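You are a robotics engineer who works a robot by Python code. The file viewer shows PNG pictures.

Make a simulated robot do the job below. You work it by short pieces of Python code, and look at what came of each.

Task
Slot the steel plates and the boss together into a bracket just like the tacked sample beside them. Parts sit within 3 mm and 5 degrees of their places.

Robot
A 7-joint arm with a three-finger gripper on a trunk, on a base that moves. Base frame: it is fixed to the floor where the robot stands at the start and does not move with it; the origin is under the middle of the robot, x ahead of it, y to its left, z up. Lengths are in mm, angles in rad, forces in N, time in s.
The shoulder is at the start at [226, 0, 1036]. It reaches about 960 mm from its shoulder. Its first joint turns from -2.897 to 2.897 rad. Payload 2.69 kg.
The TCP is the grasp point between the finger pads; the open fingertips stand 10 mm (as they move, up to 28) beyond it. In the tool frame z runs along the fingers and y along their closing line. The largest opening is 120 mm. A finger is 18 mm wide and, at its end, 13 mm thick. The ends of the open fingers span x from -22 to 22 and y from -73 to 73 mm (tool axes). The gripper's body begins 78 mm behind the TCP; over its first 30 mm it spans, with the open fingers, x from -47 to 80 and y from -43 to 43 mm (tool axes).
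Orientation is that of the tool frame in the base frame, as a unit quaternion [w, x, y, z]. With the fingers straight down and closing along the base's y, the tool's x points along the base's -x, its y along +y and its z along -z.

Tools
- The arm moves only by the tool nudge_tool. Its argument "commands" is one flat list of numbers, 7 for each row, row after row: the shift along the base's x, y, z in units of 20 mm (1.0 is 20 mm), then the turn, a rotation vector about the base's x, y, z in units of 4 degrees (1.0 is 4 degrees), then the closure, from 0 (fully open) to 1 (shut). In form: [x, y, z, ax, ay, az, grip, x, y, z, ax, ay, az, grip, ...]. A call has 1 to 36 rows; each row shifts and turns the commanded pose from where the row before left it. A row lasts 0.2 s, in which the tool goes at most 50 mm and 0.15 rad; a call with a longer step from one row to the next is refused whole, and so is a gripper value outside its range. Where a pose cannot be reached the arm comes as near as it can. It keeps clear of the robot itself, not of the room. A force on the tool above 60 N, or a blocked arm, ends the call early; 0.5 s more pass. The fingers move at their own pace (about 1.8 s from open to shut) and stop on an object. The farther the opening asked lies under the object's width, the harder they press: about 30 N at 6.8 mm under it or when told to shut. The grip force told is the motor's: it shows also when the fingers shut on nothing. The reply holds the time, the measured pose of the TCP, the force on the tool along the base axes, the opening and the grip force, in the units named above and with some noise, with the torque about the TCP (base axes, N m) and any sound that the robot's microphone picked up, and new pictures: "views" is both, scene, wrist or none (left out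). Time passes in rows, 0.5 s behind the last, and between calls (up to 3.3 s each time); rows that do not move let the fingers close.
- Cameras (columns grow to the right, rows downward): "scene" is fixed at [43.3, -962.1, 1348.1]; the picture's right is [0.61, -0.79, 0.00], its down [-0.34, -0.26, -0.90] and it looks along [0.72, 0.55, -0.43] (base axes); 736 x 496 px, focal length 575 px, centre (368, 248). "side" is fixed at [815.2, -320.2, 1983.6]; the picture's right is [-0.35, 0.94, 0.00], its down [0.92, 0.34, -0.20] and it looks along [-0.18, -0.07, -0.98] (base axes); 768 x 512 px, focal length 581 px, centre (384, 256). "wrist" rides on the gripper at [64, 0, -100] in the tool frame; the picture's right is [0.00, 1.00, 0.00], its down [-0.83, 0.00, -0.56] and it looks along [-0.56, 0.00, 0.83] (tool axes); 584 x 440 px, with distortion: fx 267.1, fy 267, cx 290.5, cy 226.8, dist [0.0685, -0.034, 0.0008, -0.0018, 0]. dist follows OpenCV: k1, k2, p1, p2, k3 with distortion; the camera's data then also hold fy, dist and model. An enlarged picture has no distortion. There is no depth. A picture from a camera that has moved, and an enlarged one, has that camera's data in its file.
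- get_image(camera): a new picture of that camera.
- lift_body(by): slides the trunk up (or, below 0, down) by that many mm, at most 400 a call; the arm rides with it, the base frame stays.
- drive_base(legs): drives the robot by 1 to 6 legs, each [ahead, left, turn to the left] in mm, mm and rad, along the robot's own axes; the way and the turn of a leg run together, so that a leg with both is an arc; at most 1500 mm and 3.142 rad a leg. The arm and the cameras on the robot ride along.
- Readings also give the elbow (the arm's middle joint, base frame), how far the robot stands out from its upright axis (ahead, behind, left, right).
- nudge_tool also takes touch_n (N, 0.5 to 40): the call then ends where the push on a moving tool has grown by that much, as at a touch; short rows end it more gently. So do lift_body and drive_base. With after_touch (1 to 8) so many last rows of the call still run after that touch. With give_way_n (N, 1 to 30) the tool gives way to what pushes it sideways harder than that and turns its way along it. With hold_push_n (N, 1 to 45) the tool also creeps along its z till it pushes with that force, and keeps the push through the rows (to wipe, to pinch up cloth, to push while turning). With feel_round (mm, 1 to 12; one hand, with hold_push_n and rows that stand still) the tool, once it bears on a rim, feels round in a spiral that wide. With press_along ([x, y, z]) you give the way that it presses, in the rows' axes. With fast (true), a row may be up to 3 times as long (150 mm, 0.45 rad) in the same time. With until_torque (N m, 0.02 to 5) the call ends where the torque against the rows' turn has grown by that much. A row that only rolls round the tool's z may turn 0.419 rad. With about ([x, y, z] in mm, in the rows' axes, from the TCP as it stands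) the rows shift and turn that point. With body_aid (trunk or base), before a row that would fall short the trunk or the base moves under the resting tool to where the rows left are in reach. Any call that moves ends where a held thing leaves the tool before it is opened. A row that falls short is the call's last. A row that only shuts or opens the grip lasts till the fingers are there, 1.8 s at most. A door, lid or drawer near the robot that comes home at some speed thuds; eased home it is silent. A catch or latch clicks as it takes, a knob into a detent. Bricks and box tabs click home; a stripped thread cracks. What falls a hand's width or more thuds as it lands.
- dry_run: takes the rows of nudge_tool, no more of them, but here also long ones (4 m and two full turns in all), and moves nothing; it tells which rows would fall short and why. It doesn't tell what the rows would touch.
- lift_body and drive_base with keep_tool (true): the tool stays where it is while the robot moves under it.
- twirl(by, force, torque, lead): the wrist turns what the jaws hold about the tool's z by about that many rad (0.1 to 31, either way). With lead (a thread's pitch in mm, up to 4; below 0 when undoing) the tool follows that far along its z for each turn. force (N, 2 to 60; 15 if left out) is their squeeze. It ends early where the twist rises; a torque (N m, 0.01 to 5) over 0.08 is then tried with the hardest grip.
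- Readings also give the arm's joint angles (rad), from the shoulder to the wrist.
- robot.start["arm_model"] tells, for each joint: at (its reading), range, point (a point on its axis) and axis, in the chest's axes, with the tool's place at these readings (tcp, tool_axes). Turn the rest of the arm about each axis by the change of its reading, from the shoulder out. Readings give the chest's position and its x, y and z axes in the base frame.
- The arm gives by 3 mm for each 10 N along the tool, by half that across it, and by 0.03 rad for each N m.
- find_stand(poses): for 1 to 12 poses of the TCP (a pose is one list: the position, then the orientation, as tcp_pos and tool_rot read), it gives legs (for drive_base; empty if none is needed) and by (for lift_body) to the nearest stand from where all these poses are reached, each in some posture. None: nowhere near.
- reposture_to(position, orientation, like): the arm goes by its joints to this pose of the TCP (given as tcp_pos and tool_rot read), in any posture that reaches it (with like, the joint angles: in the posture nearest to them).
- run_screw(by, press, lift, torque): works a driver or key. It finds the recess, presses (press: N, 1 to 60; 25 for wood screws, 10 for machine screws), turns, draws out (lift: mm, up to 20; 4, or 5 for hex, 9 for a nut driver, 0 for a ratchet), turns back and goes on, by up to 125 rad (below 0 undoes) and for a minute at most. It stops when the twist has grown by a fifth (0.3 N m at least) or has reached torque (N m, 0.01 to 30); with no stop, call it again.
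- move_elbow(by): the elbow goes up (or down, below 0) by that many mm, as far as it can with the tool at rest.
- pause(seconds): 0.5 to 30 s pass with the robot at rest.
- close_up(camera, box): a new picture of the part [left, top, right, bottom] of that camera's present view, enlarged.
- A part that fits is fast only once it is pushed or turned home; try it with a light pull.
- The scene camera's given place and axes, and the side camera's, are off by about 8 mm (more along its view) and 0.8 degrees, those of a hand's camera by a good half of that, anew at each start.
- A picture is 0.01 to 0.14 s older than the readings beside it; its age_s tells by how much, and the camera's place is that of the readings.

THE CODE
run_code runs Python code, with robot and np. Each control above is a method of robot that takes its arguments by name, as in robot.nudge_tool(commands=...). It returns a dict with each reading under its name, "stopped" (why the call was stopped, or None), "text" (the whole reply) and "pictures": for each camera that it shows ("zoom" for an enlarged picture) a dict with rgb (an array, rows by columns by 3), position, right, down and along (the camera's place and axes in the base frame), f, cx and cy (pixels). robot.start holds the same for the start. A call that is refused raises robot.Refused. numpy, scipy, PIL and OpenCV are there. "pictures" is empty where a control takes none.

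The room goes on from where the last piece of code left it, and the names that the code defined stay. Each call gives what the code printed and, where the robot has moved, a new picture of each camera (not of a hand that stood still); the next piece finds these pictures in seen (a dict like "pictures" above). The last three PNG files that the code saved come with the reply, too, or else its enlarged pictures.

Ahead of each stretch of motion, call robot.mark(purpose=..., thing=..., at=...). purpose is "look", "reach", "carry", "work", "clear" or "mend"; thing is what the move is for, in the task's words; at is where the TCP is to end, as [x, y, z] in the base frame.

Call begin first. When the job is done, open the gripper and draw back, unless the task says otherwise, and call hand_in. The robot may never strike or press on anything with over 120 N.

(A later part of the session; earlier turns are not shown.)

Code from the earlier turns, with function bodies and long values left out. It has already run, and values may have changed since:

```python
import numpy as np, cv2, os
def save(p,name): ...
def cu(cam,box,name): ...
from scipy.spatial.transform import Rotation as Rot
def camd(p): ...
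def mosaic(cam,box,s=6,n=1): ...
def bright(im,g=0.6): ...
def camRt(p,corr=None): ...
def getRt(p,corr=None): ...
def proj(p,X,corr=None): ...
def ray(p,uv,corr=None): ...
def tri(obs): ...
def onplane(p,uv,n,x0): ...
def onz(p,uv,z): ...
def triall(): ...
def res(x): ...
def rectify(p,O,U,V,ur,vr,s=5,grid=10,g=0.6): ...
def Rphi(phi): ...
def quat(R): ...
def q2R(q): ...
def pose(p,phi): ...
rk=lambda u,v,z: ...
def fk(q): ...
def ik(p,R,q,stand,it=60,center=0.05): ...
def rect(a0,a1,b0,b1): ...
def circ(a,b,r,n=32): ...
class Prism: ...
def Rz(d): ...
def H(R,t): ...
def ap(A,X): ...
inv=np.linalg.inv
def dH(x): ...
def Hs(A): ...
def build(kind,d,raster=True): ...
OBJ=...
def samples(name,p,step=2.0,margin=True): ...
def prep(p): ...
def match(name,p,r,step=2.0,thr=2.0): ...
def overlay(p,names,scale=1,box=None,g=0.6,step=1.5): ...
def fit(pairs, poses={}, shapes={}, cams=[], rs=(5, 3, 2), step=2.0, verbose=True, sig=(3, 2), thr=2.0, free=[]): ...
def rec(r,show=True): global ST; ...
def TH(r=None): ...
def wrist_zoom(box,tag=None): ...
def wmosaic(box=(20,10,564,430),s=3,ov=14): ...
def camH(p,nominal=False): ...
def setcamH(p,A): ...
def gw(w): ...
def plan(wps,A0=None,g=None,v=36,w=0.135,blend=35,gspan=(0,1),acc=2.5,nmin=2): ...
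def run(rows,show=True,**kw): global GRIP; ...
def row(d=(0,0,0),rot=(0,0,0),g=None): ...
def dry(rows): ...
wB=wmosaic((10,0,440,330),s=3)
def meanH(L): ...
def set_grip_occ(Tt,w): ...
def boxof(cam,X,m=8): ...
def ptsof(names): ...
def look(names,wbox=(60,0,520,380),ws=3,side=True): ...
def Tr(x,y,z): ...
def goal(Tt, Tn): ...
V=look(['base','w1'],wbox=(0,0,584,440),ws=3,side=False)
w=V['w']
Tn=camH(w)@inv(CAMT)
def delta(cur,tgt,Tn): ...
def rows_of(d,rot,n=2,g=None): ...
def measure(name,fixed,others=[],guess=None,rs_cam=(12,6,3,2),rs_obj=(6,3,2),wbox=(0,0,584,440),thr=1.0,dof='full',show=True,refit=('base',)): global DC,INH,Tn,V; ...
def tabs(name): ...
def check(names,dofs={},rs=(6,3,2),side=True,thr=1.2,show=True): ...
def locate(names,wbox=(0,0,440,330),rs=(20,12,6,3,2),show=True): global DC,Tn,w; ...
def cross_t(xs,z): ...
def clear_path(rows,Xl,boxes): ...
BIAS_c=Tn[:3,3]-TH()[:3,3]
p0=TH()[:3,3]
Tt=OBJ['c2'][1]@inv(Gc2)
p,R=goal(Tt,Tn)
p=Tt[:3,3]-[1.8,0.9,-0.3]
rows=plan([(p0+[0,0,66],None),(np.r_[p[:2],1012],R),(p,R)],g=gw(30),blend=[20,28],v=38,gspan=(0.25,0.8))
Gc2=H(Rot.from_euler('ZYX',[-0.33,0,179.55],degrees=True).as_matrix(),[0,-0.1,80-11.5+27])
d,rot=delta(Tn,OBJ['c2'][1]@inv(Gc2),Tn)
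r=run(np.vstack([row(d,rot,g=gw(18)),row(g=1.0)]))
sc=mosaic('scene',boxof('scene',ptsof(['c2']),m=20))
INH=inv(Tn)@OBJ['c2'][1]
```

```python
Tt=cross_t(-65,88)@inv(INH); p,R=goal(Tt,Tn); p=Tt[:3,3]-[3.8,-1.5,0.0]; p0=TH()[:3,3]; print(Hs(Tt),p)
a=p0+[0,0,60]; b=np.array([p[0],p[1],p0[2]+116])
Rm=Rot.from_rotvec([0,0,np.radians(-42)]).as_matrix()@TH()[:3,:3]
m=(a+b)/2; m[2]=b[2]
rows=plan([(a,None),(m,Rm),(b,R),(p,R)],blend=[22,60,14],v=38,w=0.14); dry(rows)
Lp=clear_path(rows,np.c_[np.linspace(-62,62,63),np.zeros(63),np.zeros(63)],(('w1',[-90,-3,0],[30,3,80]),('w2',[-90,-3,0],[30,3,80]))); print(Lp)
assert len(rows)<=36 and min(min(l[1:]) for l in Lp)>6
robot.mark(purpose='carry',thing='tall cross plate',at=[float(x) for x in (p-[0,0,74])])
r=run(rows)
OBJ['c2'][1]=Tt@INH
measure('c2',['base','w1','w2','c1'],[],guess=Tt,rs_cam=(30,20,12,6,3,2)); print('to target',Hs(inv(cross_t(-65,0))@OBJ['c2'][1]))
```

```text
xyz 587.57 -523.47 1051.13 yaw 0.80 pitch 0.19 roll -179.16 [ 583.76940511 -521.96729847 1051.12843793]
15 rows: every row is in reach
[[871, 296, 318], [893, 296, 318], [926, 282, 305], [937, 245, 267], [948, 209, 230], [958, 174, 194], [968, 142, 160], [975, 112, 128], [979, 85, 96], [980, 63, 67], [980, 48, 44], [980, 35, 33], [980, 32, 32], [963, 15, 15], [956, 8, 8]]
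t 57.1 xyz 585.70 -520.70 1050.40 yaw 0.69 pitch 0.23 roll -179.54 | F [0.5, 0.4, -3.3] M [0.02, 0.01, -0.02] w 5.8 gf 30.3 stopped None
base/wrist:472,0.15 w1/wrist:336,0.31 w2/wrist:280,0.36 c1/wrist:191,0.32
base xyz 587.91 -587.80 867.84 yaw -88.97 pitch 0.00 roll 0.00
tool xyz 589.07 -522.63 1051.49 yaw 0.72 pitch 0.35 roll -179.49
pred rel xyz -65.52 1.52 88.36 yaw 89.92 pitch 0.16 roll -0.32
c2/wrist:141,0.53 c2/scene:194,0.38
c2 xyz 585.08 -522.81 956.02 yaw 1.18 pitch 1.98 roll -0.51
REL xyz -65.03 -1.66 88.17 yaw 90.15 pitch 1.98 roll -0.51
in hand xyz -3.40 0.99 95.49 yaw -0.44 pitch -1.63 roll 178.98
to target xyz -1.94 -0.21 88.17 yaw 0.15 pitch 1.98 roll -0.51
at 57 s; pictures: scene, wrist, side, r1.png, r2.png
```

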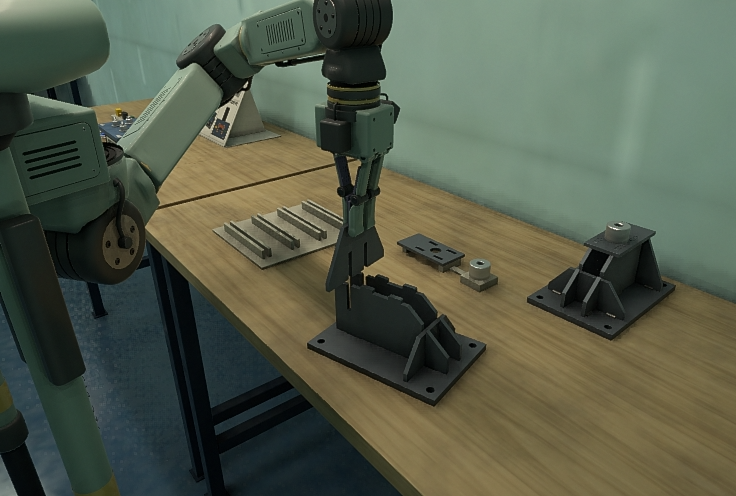

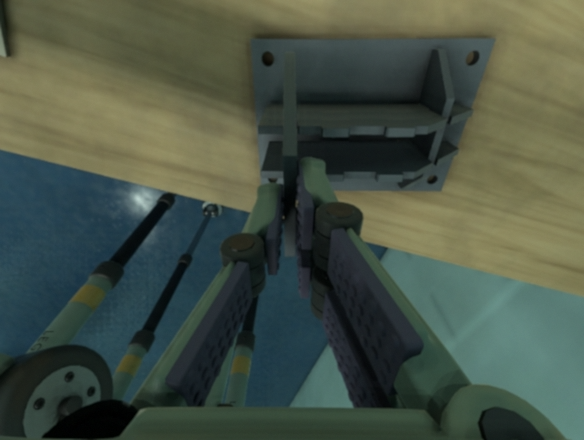

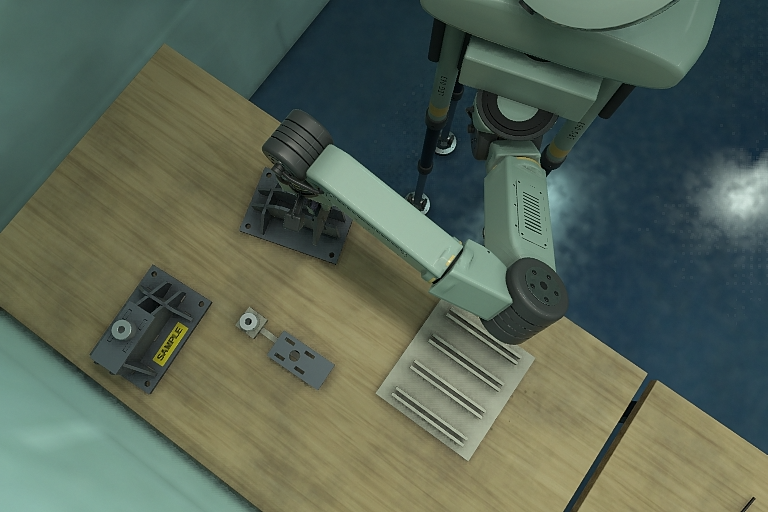

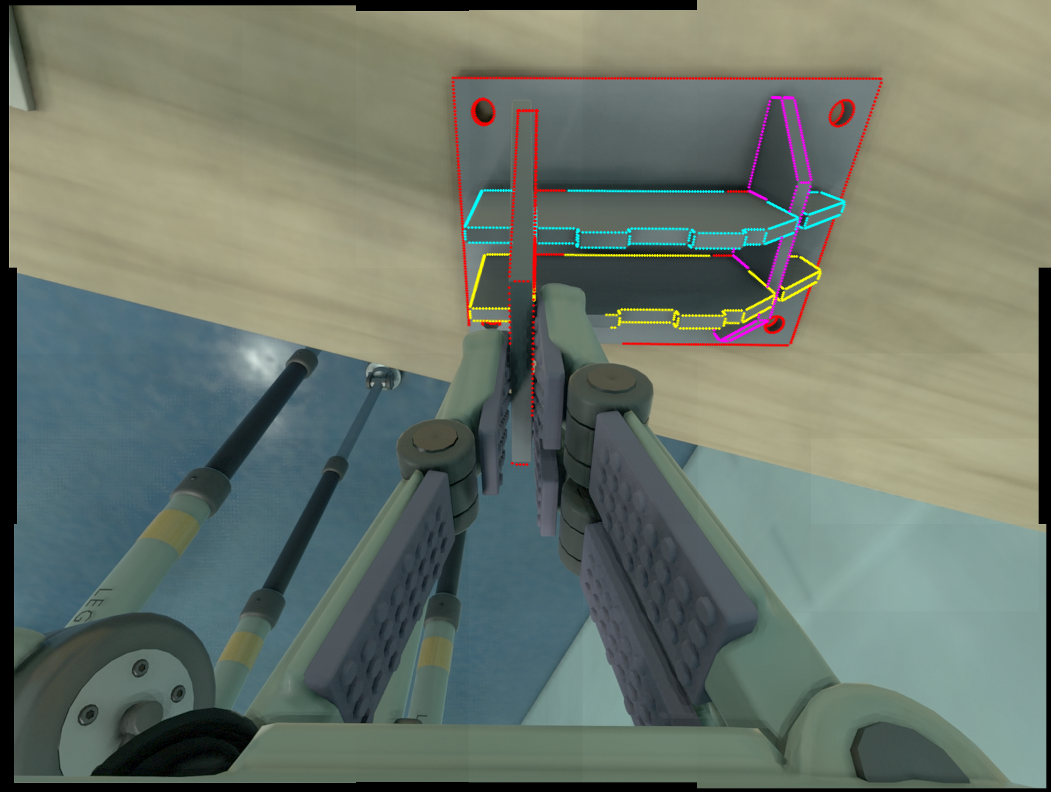

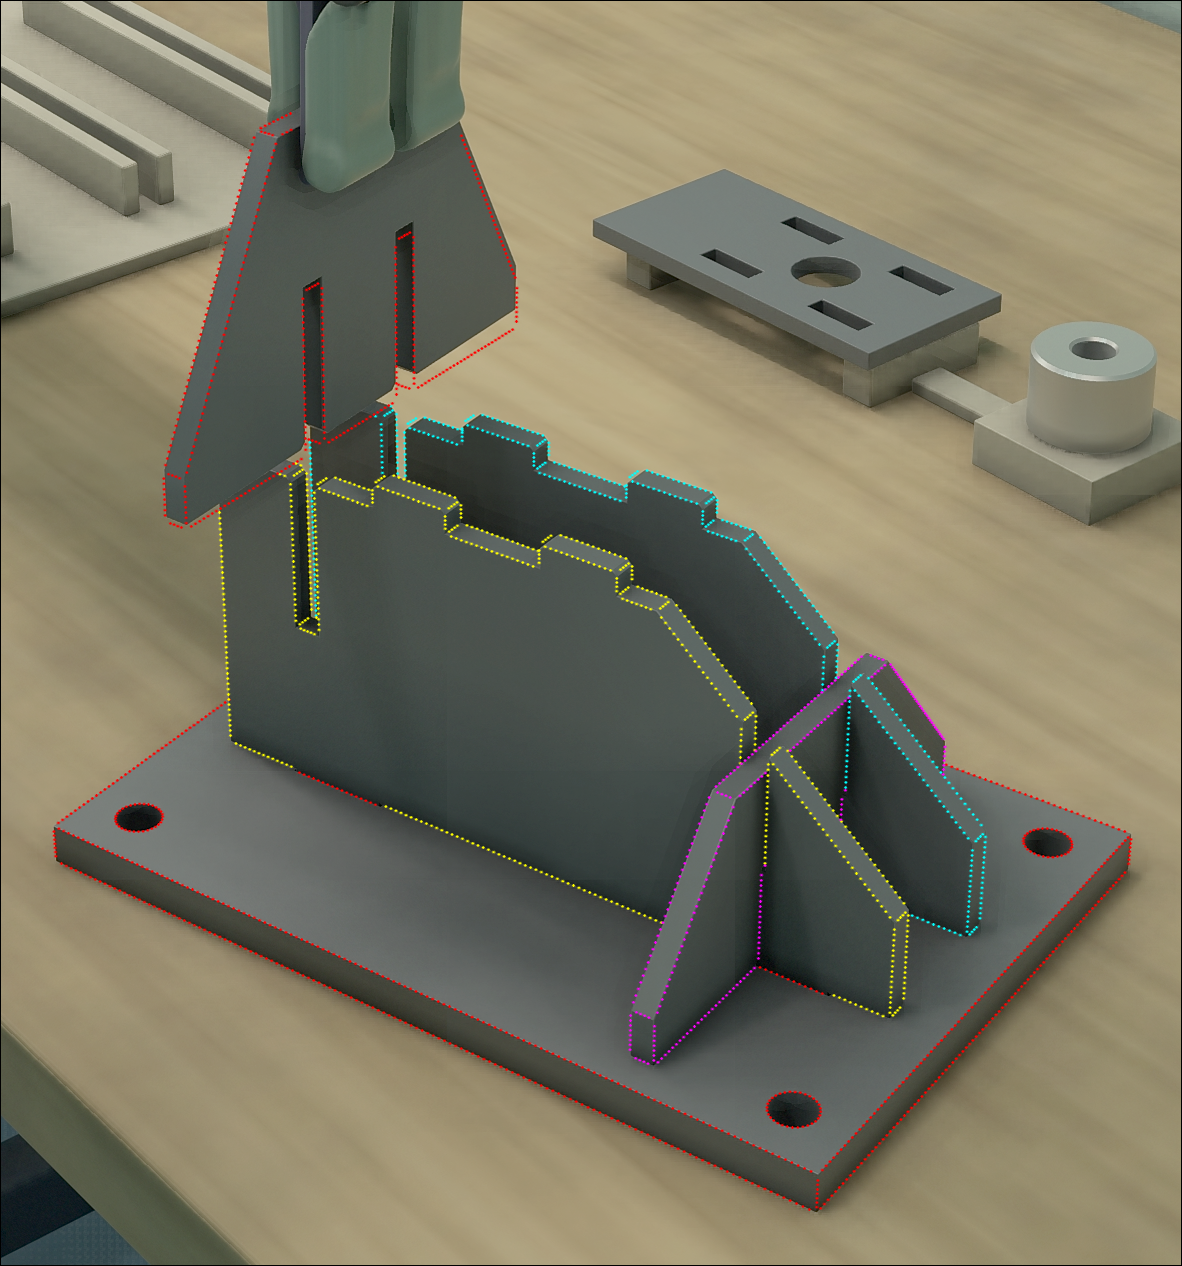

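```python
INH=H(Rot.from_euler('ZYX',[-0.3,0.19,179.5],degrees=True).as_matrix(),[-0.23,0.0,95.2]); OBJ['c2'][1]=Tn@INH
print('pred',Hs(inv(cross_t(-65,0))@OBJ['c2'][1]))
sd=mosaic('side',boxof('side',ptsof(['c2','base'])))
save(overlay(V['sc'],['c2'],box=(100,50,650,650),scale=1.5),'r3.png')
fit([('c2',V['w']),('c2',V['sc']),('c2',sd)],poses={'c2':'xyz'},rs=(14,8),thr=1.0)
fit([('c2',V['w']),('c2',V['sc']),('c2',sd)],poses={'c2':'full'},rs=(6,3,2),thr=1.0)
print('to target',Hs(inv(cross_t(-65,0))@OBJ['c2'][1])); print('in hand',Hs(inv(Tn)@OBJ['c2'][1]))
save(overlay(V['sc'],['c2'],box=(100,50,650,650),scale=1.5),'r1.png'); save(overlay(sd,['c2','w1','w2','base']),'r2.png')
```

```text
pred xyz 1.24 0.76 88.46 yaw -0.00 pitch 0.16 roll 0.02
c2/wrist:309,2.29 c2/scene:281,1.09 c2/side:193,1.02
c2 xyz 586.84 -521.89 957.95 yaw 1.02 pitch 0.16 roll 0.02
c2/wrist:109,0.74 c2/scene:275,0.41 c2/side:194,0.27
c2 xyz 588.02 -520.41 956.93 yaw 1.09 pitch -0.02 roll 1.21
to target xyz 1.05 2.14 89.09 yaw 0.07 pitch -0.02 roll 1.21
in hand xyz -0.44 -1.39 94.58 yaw -0.37 pitch 0.37 roll -179.30
at 57 s; pictures: r3.png, r1.png, r2.png
```

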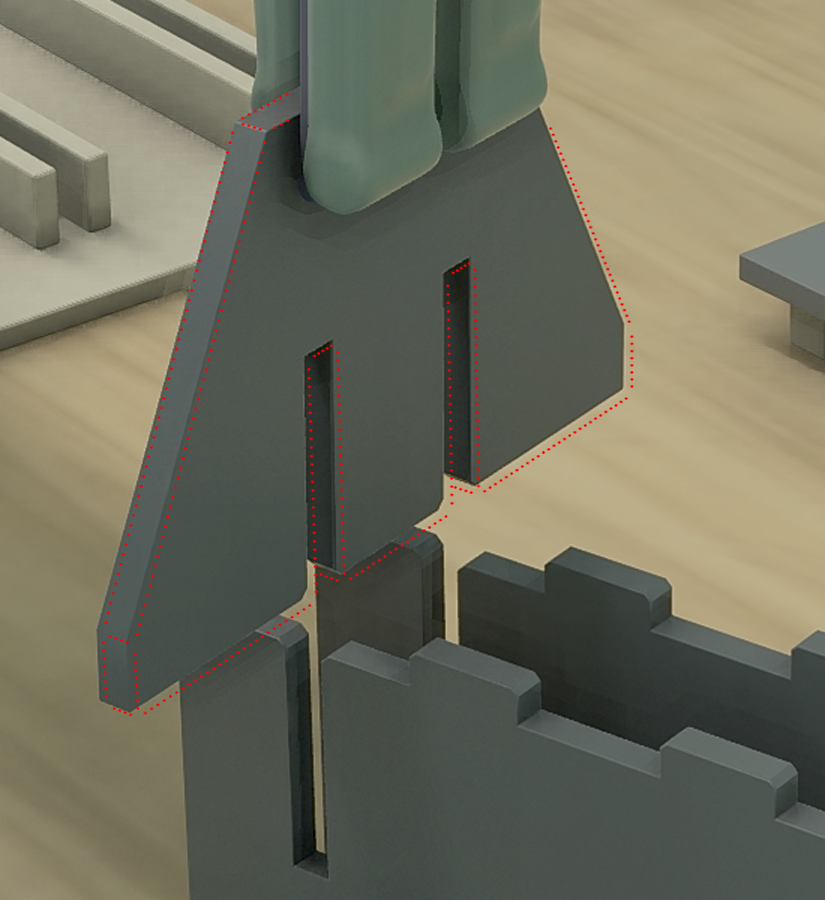

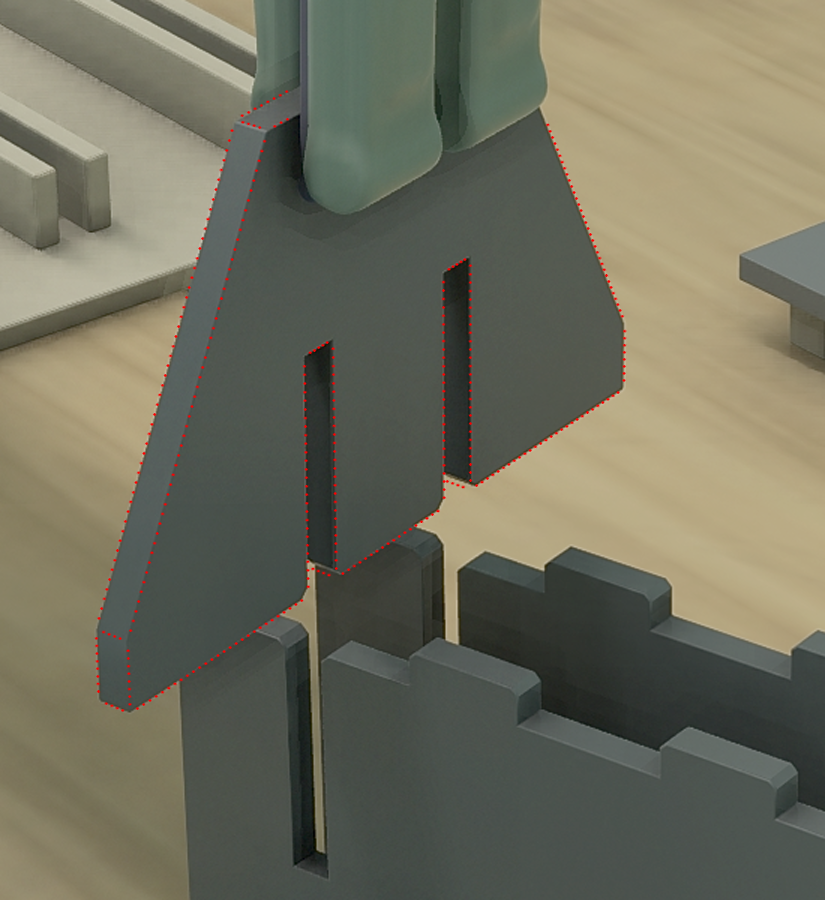

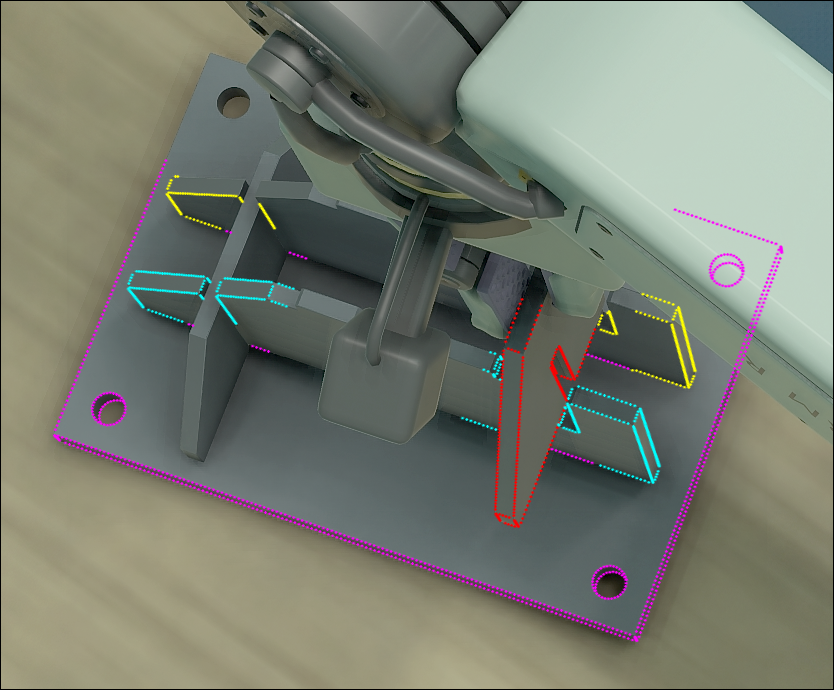

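```python
fit([('c2',V['w']),('c2',V['sc']),('c2',sd)],poses={'c2':'full'},rs=(4,3,2,2),thr=1.0)
print('to target',Hs(inv(cross_t(-65,0))@OBJ['c2'][1])); INH=inv(Tn)@OBJ['c2'][1]; print('in hand',Hs(INH))
d,rot=delta(OBJ['c2'][1],cross_t(-65,83.5),Tn); print(d,rot)
rows=np.vstack([rows_of(d,rot,2)]+[row((0,0,-z)) for z in (3,5,5,5,5,5,5,4,3)])
r=run(rows,touch_n=4)
def measure2(name,fixed,**kw):
    measure(name,fixed,[],show=False,**kw)
    global INH,sd
    sd=mosaic('side',boxof('side',ptsof([name,'base'])))
    fit([(name,V['w']),(name,V['sc']),(name,sd)],poses={name:'full'},rs=(4,3,2),thr=1.0); INH=inv(Tn)@OBJ[name][1]; print('in hand',Hs(INH))
    save(overlay(V['sc'],list(fixed)+[name]),'r1.png'); save(overlay(sd,list(fixed)+[name]),'r2.png'); save(overlay(V['w'],list(fixed)+[name],0.6),'r3.png')
OBJ['c2'][1]=cross_t(-65,44)
measure2('c2',['base','w1','w2','c1']); print('to target',Hs(inv(cross_t(-65,0))@OBJ['c2'][1]))
```

```text
c2/wrist:110,0.70 c2/scene:275,0.41 c2/side:194,0.27
c2 xyz 588.04 -520.40 956.93 yaw 1.09 pitch -0.02 roll 1.21
to target xyz 1.06 2.15 89.08 yaw 0.07 pitch -0.02 roll 1.21
in hand xyz -0.42 -1.39 94.59 yaw -0.37 pitch 0.37 roll -179.30
[-1.02583334 -0.16813331 -5.55808016] [-1.2135562  -0.00204897 -0.0706404 ]
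t 59.7 xyz 584.90 -523.10 1004.10 yaw 0.69 pitch 0.46 roll 179.43 | F [-0.5, -0.1, -3.6] M [-0.01, 0.02, -0.02] w 5.8 gf 29.7 stopped None
base/wrist:361,0.25 w1/wrist:346,0.40 w2/wrist:214,0.38 c1/wrist:154,0.41
base xyz 587.91 -587.80 867.84 yaw -88.97 pitch 0.00 roll 0.00
tool xyz 588.40 -524.10 1004.45 yaw 0.79 pitch 0.40 roll 179.36
pred rel xyz -64.02 0.54 42.02 yaw 90.14 pitch 0.04 roll 0.06
c2/wrist:106,0.64 c2/scene:177,0.36
c2 xyz 587.44 -523.79 909.41 yaw 1.21 pitch 0.11 roll 0.18
REL xyz -64.01 0.68 41.57 yaw 90.18 pitch 0.11 roll 0.18
in hand xyz -0.29 -1.38 95.03 yaw -0.42 pitch 0.30 roll -179.19
c2/wrist:106,0.43 c2/scene:173,0.42 c2/side:157,0.18
c2 xyz 587.47 -523.90 909.40 yaw 1.13 pitch 0.14 roll 0.07
in hand xyz -0.25 -1.27 95.05 yaw -0.34 pitch 0.27 roll -179.29
to target xyz 0.44 -1.34 41.56 yaw 0.11 pitch 0.14 roll 0.07
at 60 s; pictures: scene, wrist, side, r1.png, r2.png, r3.png
```

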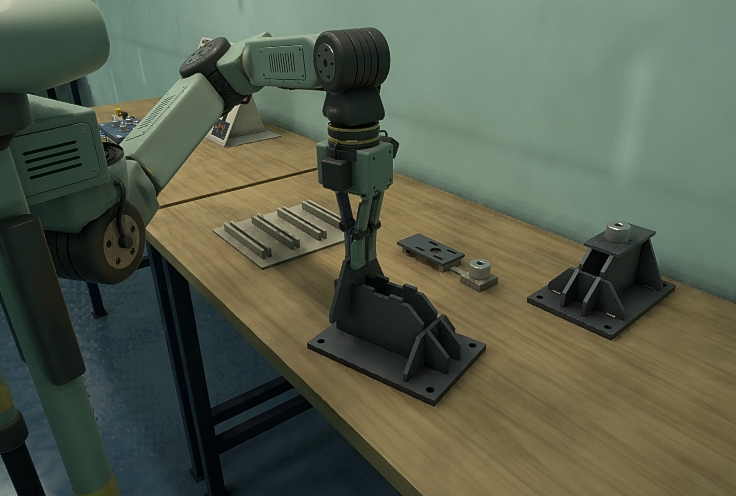

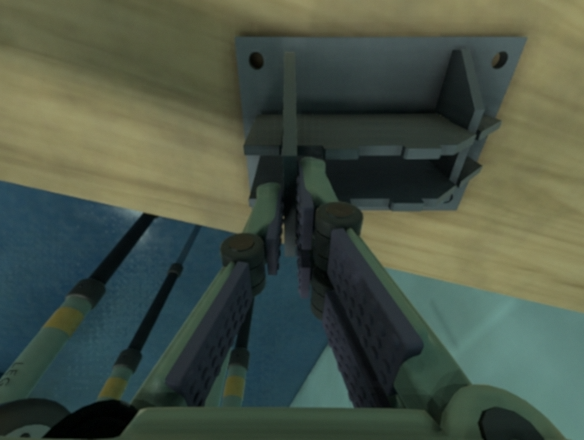

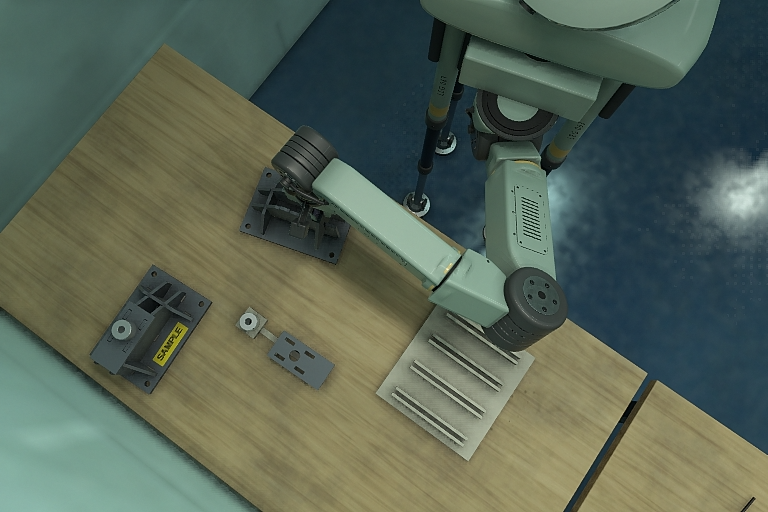

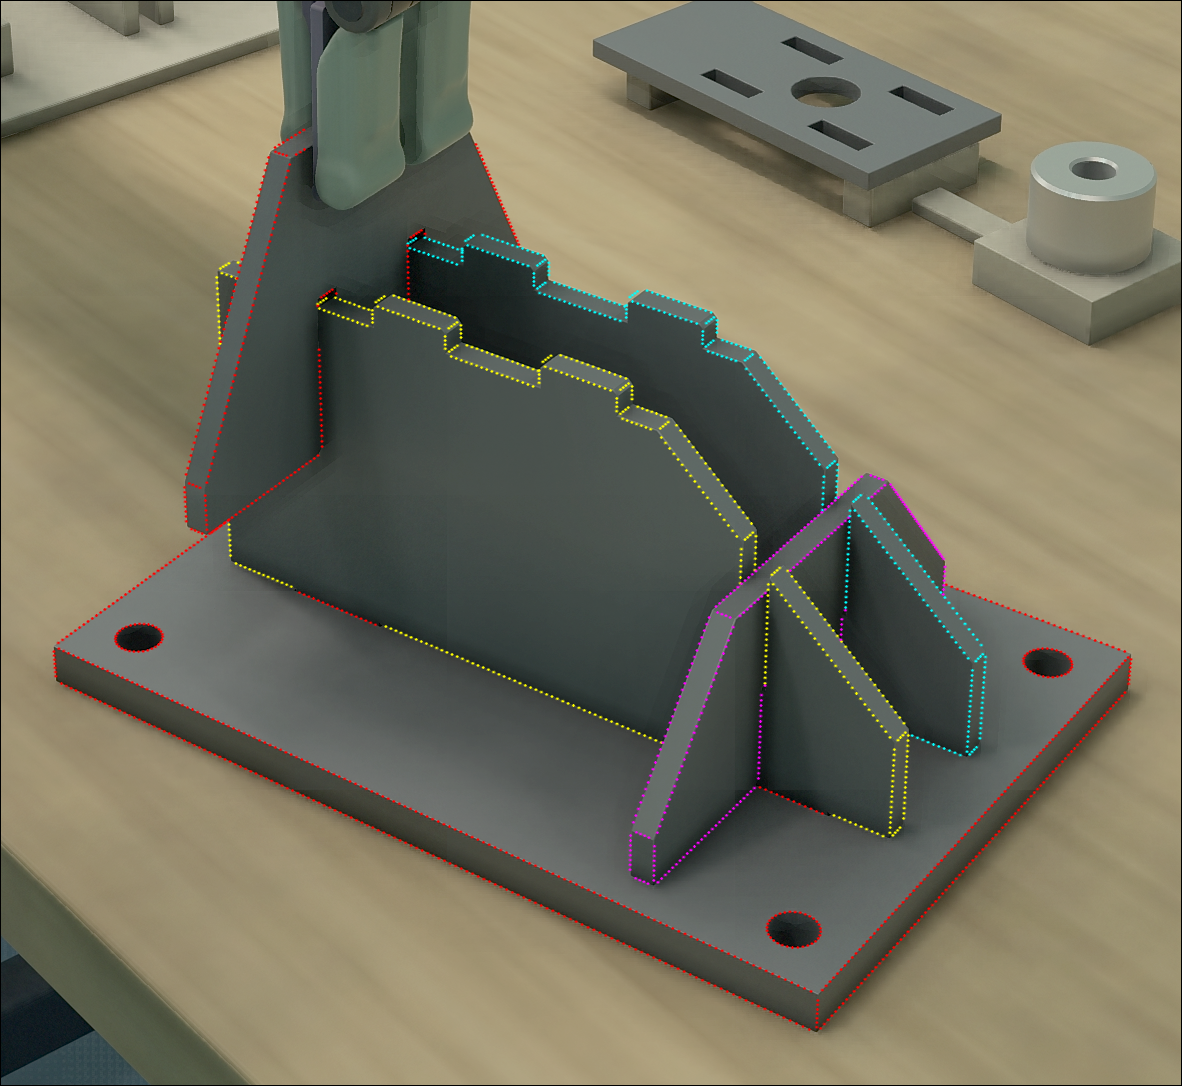

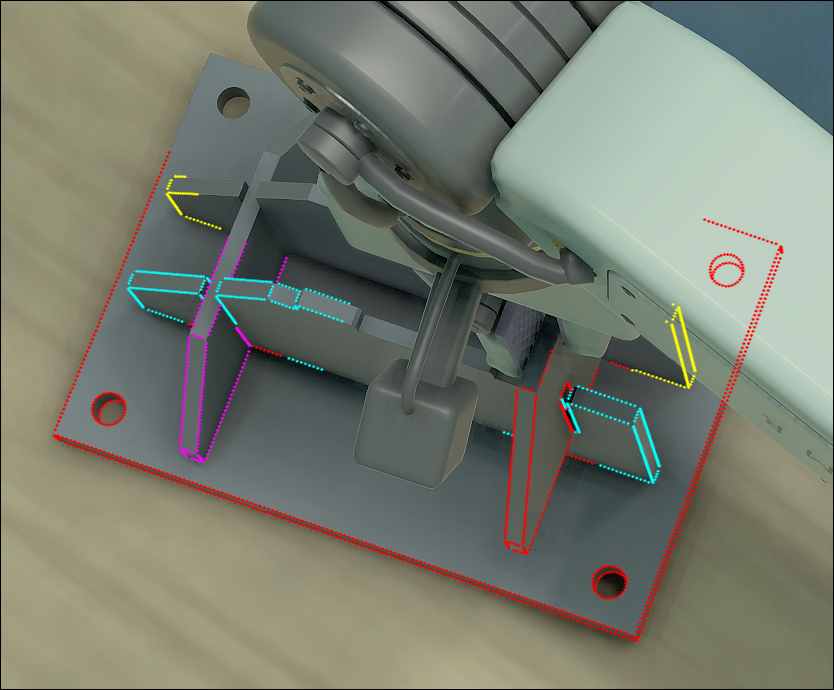

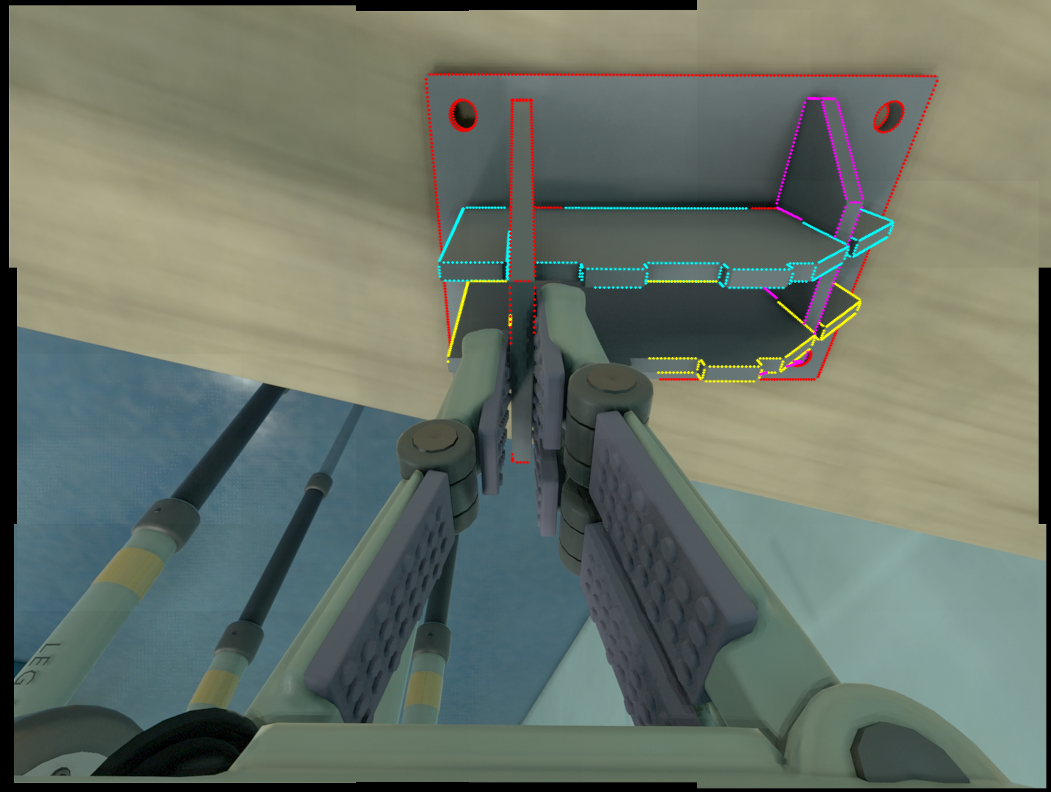

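```python
rows=np.vstack([row((-0.45,1.1,0))]+[row((0,0,-z)) for z in (1,2,3,4,4.5,4.5,4.5,3.3)])
r=run(rows,touch_n=8)
OBJ['c2'][1]=cross_t(-65,20)
measure2('c2',['base','w1','w2','c1']); print('to target',Hs(inv(cross_t(-65,0))@OBJ['c2'][1]))
```

```text
t 61.9 xyz 583.20 -520.30 978.00 yaw 0.57 pitch 0.00 roll 179.08 | F [1.0, -2.6, -2.1] M [-0.09, -0.11, -0.01] w 5.8 gf 30.1 stopped None
base/wrist:308,0.22 w1/wrist:300,0.36 w2/wrist:164,0.28 c1/wrist:124,0.48
base xyz 587.91 -587.80 867.84 yaw -88.97 pitch 0.00 roll 0.00
tool xyz 587.53 -522.19 978.98 yaw 0.67 pitch 0.25 roll 179.04
pred rel xyz -65.29 0.12 16.08 yaw 89.99 pitch -0.01 roll -0.25
c2/wrist:123,0.72 c2/scene:142,0.30
c2 xyz 587.27 -522.17 883.86 yaw 0.80 pitch -0.45 roll -0.16
REL xyz -65.63 0.54 16.02 yaw 89.77 pitch -0.45 roll -0.16
in hand xyz 0.16 -1.62 95.10 yaw -0.11 pitch 0.70 roll -179.20
c2/wrist:124,0.77 c2/scene:143,0.31 c2/side:138,0.10
c2 xyz 586.92 -522.35 883.94 yaw 0.92 pitch -0.25 roll -0.26
in hand xyz -0.19 -1.44 95.03 yaw -0.25 pitch 0.51 roll -179.30
to target xyz -0.10 0.22 16.10 yaw -0.10 pitch -0.25 roll -0.26
at 62 s; pictures: scene, wrist, side, r1.png, r2.png, r3.png
```

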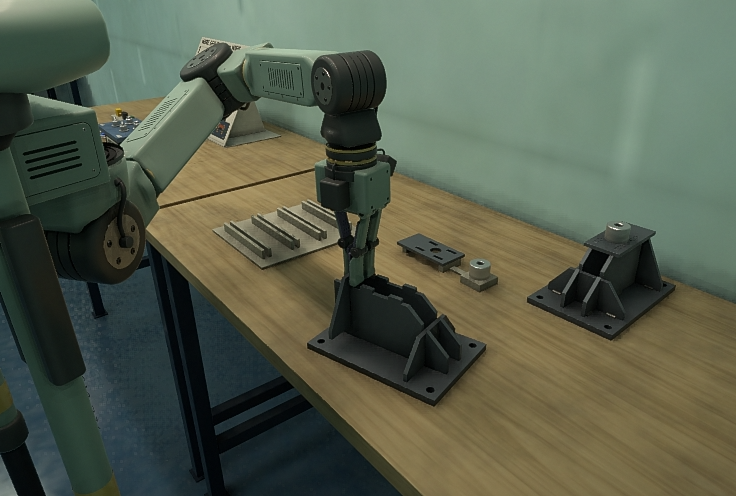

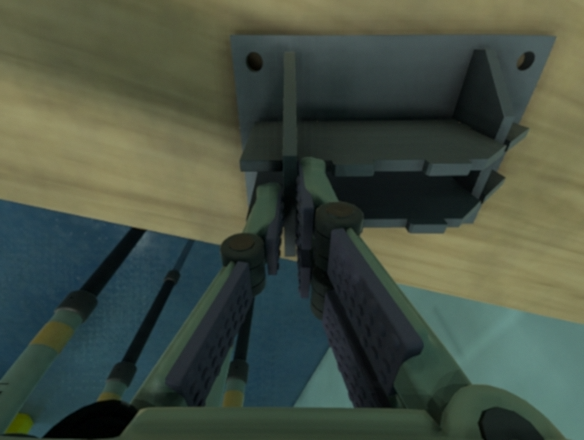

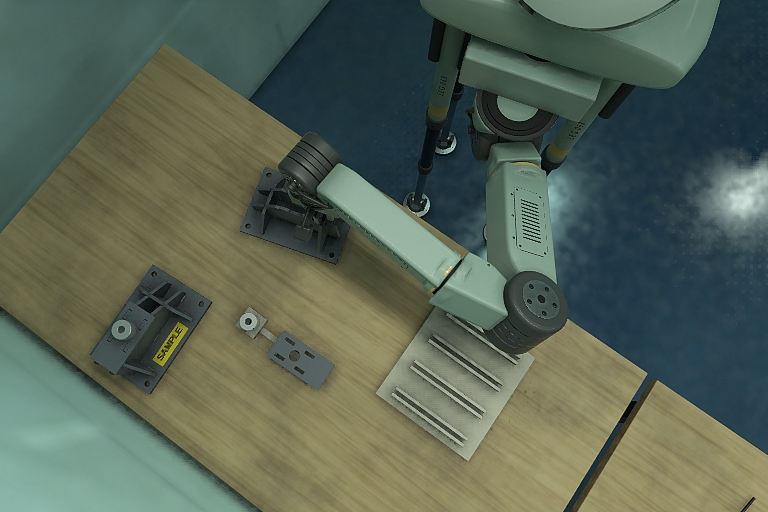

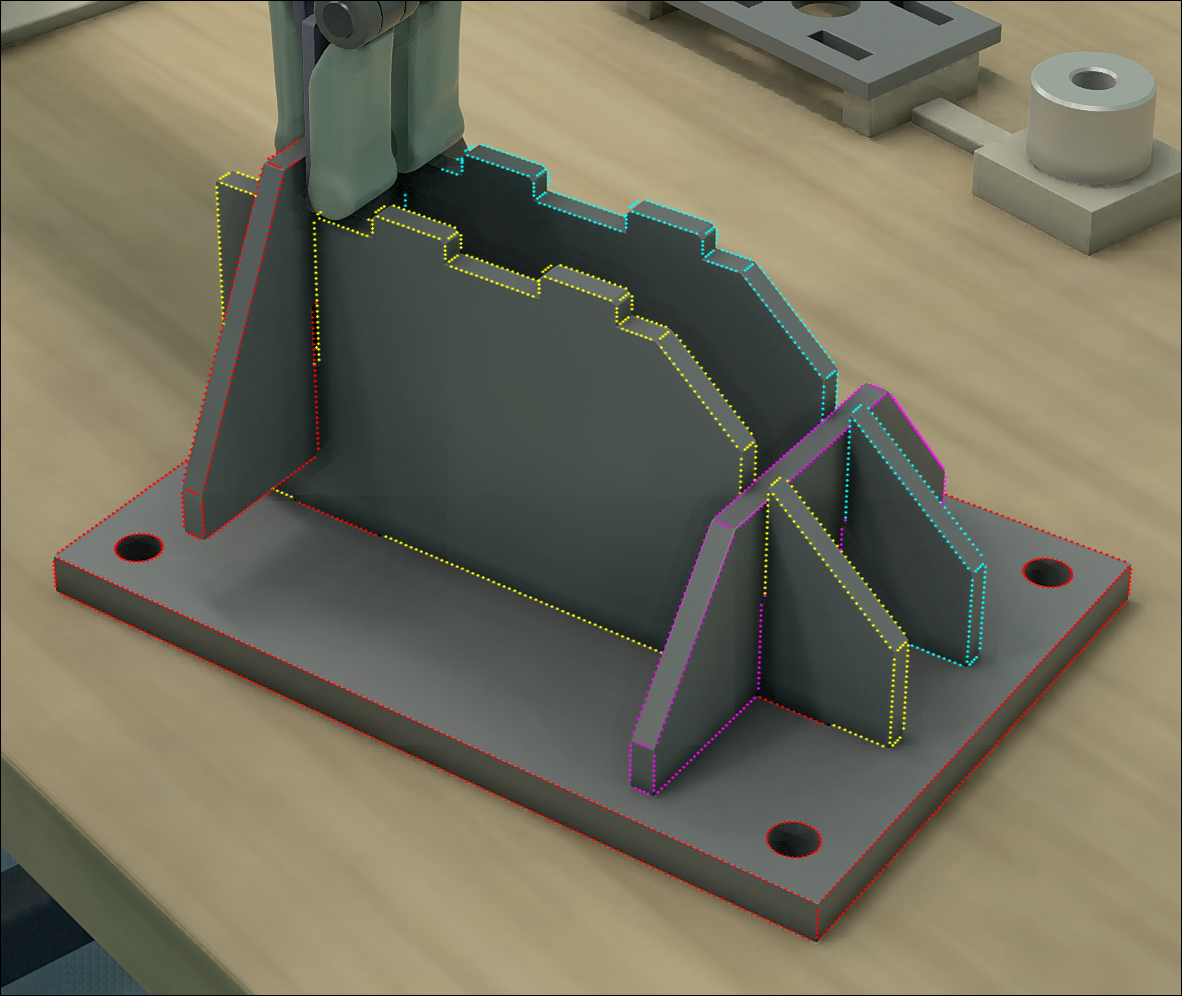

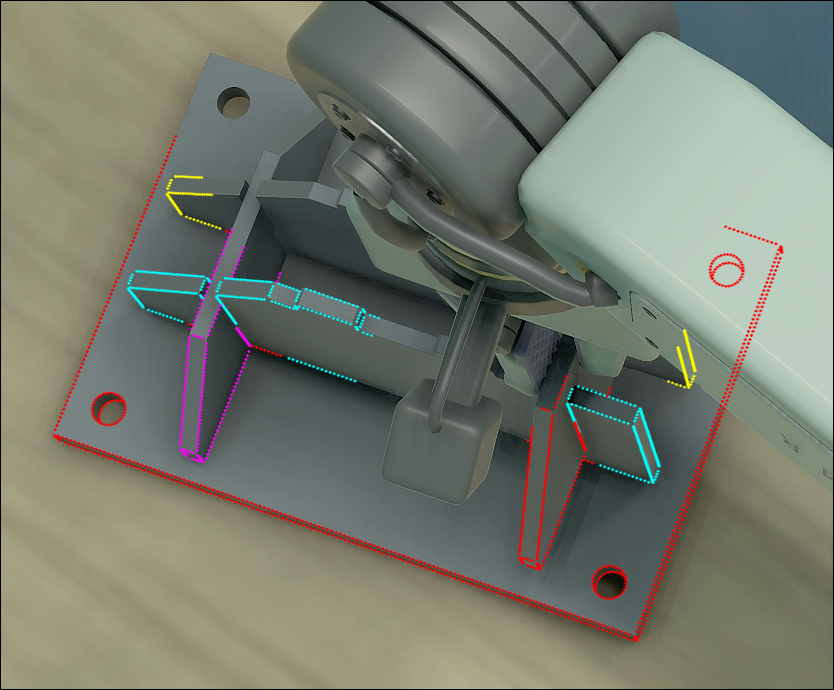

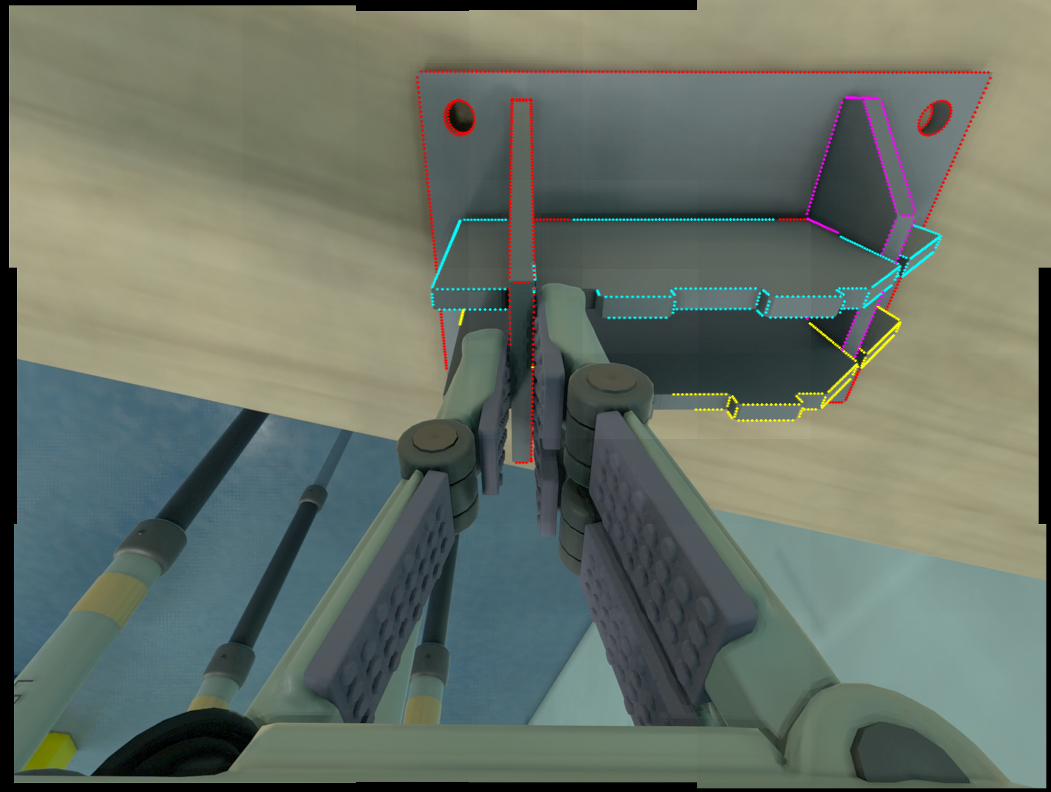

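```python
robot.mark(purpose='clear',thing='tall cross plate',at=[float(x) for x in TH()[:3,3]])
r=run(row(g=gw(12)))
OBJ['c2'][1]=cross_t(-65,0.15); set_grip_occ(Tn,12)
U=look(['base','w1','w2','c1','c2'],wbox=None)
fit([('c2',U['sc']),('c2',U['sd'])],poses={'c2':'full'},rs=(6,3,2),thr=1.0); print('to target',Hs(inv(cross_t(-65,0))@OBJ['c2'][1]))
save(overlay(U['sc'],['base','w1','w2','c1','c2']),'r1.png')
```

```text
t 62.5 xyz 583.00 -520.10 978.40 yaw 0.57 pitch 0.12 roll 179.43 | F [0.6, 0.3, 0.2] M [0.0, -0.02, 0.04] w 12.1 gf 0.0 stopped None
c2/scene:147,0.24 c2/side:144,0.17
c2 xyz 587.03 -521.91 868.03 yaw 0.99 pitch -0.07 roll 0.29
to target xyz 0.02 0.65 0.19 yaw -0.03 pitch -0.07 roll 0.29
at 63 s; pictures: scene, wrist, side, r1.png
```

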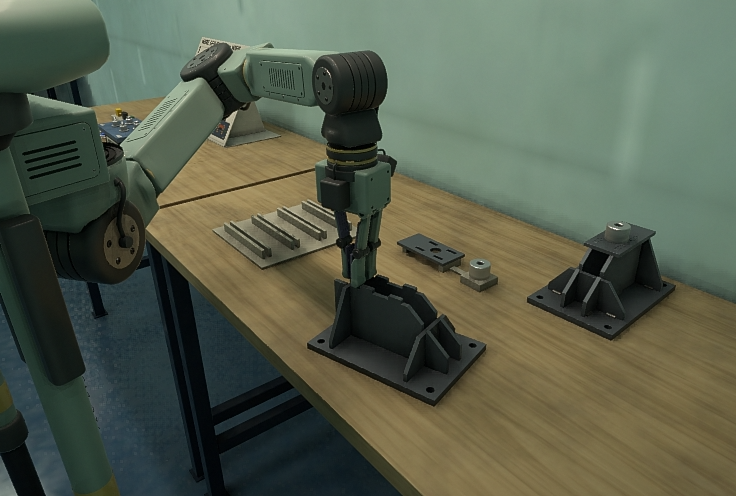

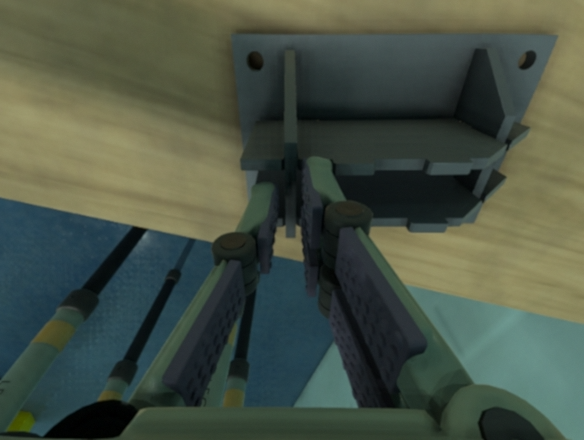

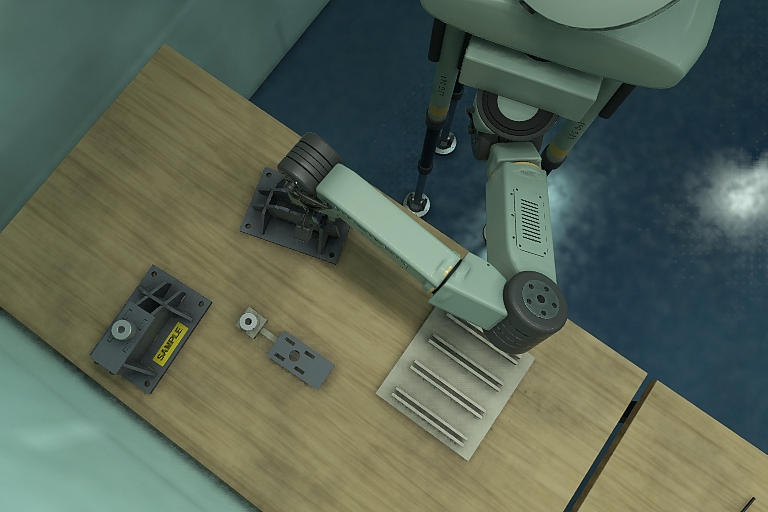

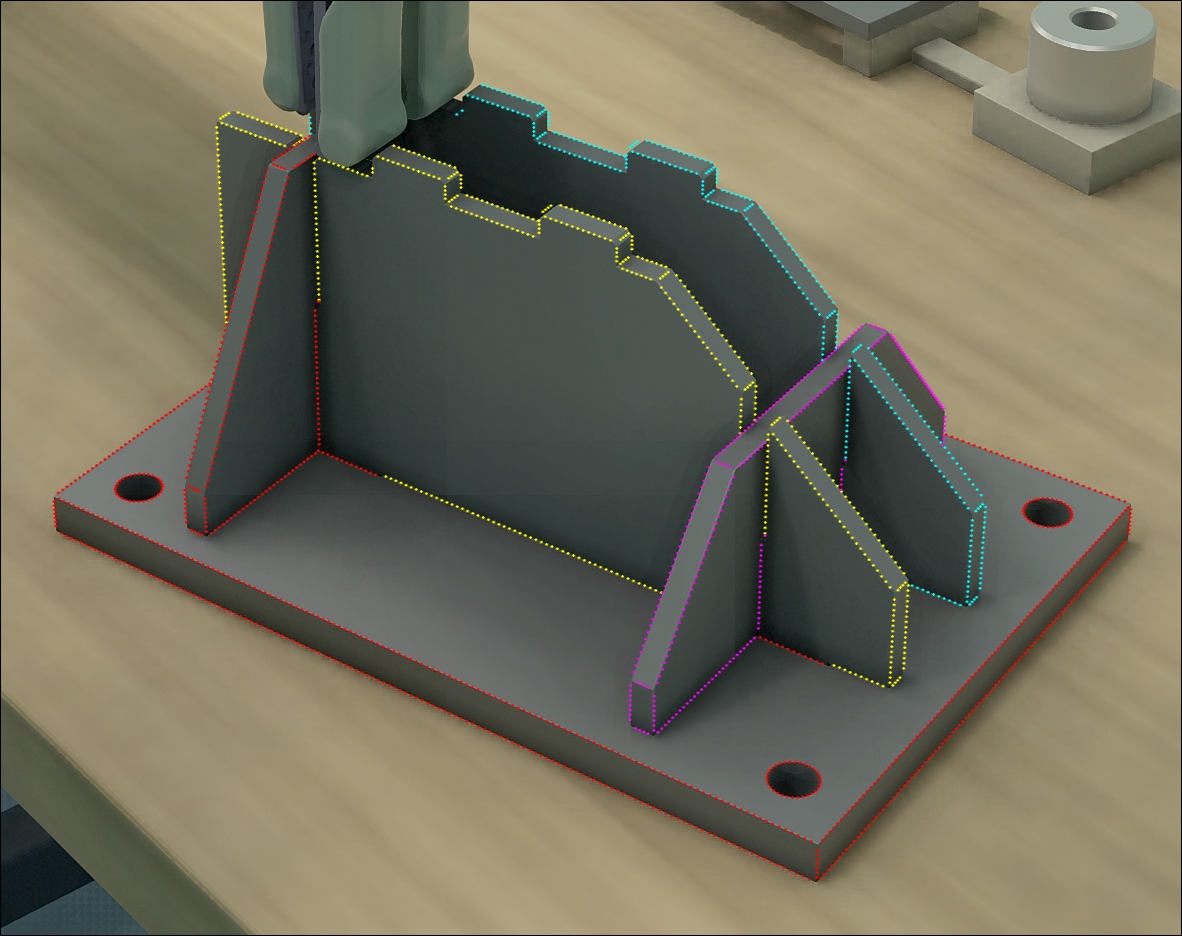

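```python
p0=TH()[:3,3]; print(Hs(OBJ['top'][1]))
Gt=H(Rot.from_euler('ZYX',[-0.33,0,179.6],degrees=True).as_matrix(),[28.5,-0.5,20.5])
Tt=OBJ['top'][1]@inv(Gt); print(Hs(Tt)); p,R=goal(Tt,Tn); p=Tt[:3,3]-[1.5,-1.5,-2.0]
Rm=Rot.from_rotvec([0,0,np.radians(-30)]).as_matrix()@TH()[:3,:3]
rows=plan([(p0+[0,0,32],None),(p0*0.7+p*0.3+[0,0,55],Rm),(p+[0,0,60],R),(p,R)],g=gw(80),blend=[14,50,32],v=38,w=0.14,gspan=(0.15,0.8)); dry(rows)
print(np.round(p0+np.cumsum(rows[:,:3],0)*20).tolist())
robot.mark(purpose='reach',thing='top plate',at=[float(x) for x in Tt[:3,3]])
r=run(rows)
DC=inv(camH(wB,True))@camH(wB)
locate(['top','rack','boss'],wbox=(60,0,520,420),rs=(40,25,12,6,3,2))
print('top in tool',Hs(inv(Tn)@OBJ['top'][1]))
U=check(['base','w1','w2','c1','c2'])
```

```text
xyz 845.08 -504.08 871.89 yaw -103.05 pitch 0.00 roll 0.00
xyz 851.05 -476.20 892.39 yaw -103.38 pitch 0.00 roll -179.60
18 rows: every row is in reach
[[583.0, -520.0, 986.0], [585.0, -520.0, 1007.0], [605.0, -516.0, 1010.0], [626.0, -513.0, 1009.0], [646.0, -509.0, 1008.0], [666.0, -506.0, 1006.0], [686.0, -503.0, 1002.0], [705.0, -499.0, 996.0], [724.0, -496.0, 991.0], [743.0, -493.0, 985.0], [763.0, -490.0, 979.0], [782.0, -486.0, 974.0], [801.0, -483.0, 968.0], [820.0, -480.0, 963.0], [840.0, -476.0, 955.0], [850.0, -475.0, 923.0], [850.0, -475.0, 902.0], [850.0, -475.0, 894.0]]
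t 66.5 xyz 851.50 -473.90 893.60 yaw -103.24 pitch -0.18 roll -179.41 | F [0.1, -0.3, 0.2] M [0.03, 0.01, 0.0] w 79.5 gf 0.0 stopped None
top/wrist:417,0.26 rack/wrist:85,0.42
tool xyz 854.99 -474.01 894.22 yaw -103.37 pitch -0.01 roll -179.30 bias [ 3.49 -0.11  0.62]
top in tool xyz 31.54 2.95 22.30 yaw -0.32 pitch -0.02 roll 179.30
base/scene:525,0.14 base/side:733,0.18 w1/scene:299,0.21 w1/side:441,0.19 w2/scene:376,0.29 w2/side:443,0.24 c1/scene:188,0.17 c1/side:231,0.16 c2/scene:196,0.26 c2/side:295,0.09
base xyz 587.89 -587.79 867.84 yaw -88.96 pitch 0.00 roll 0.00
w1 xyz 605.17 -587.20 867.96 yaw -88.91 pitch -0.01 roll 0.06
w2 xyz 571.13 -587.85 868.01 yaw -88.93 pitch -0.01 roll 0.03
c1 xyz 589.32 -642.35 868.01 yaw 1.06 pitch 0.10 roll -0.05
c2 xyz 586.69 -522.08 867.81 yaw 1.04 pitch 0.11 roll 0.18
rel w1 xyz -0.27 17.28 0.12 yaw 0.06 pitch -0.01 roll 0.06
rel w2 xyz -0.24 -16.76 0.17 yaw 0.03 pitch -0.01 roll 0.03
rel c1 xyz 54.58 0.44 0.17 yaw 90.02 pitch 0.10 roll -0.05
rel c2 xyz -65.72 -0.01 -0.04 yaw 90.00 pitch 0.11 roll 0.18
at 67 s; pictures: scene, wrist, side, r1.png, r2.png, r3.png
```

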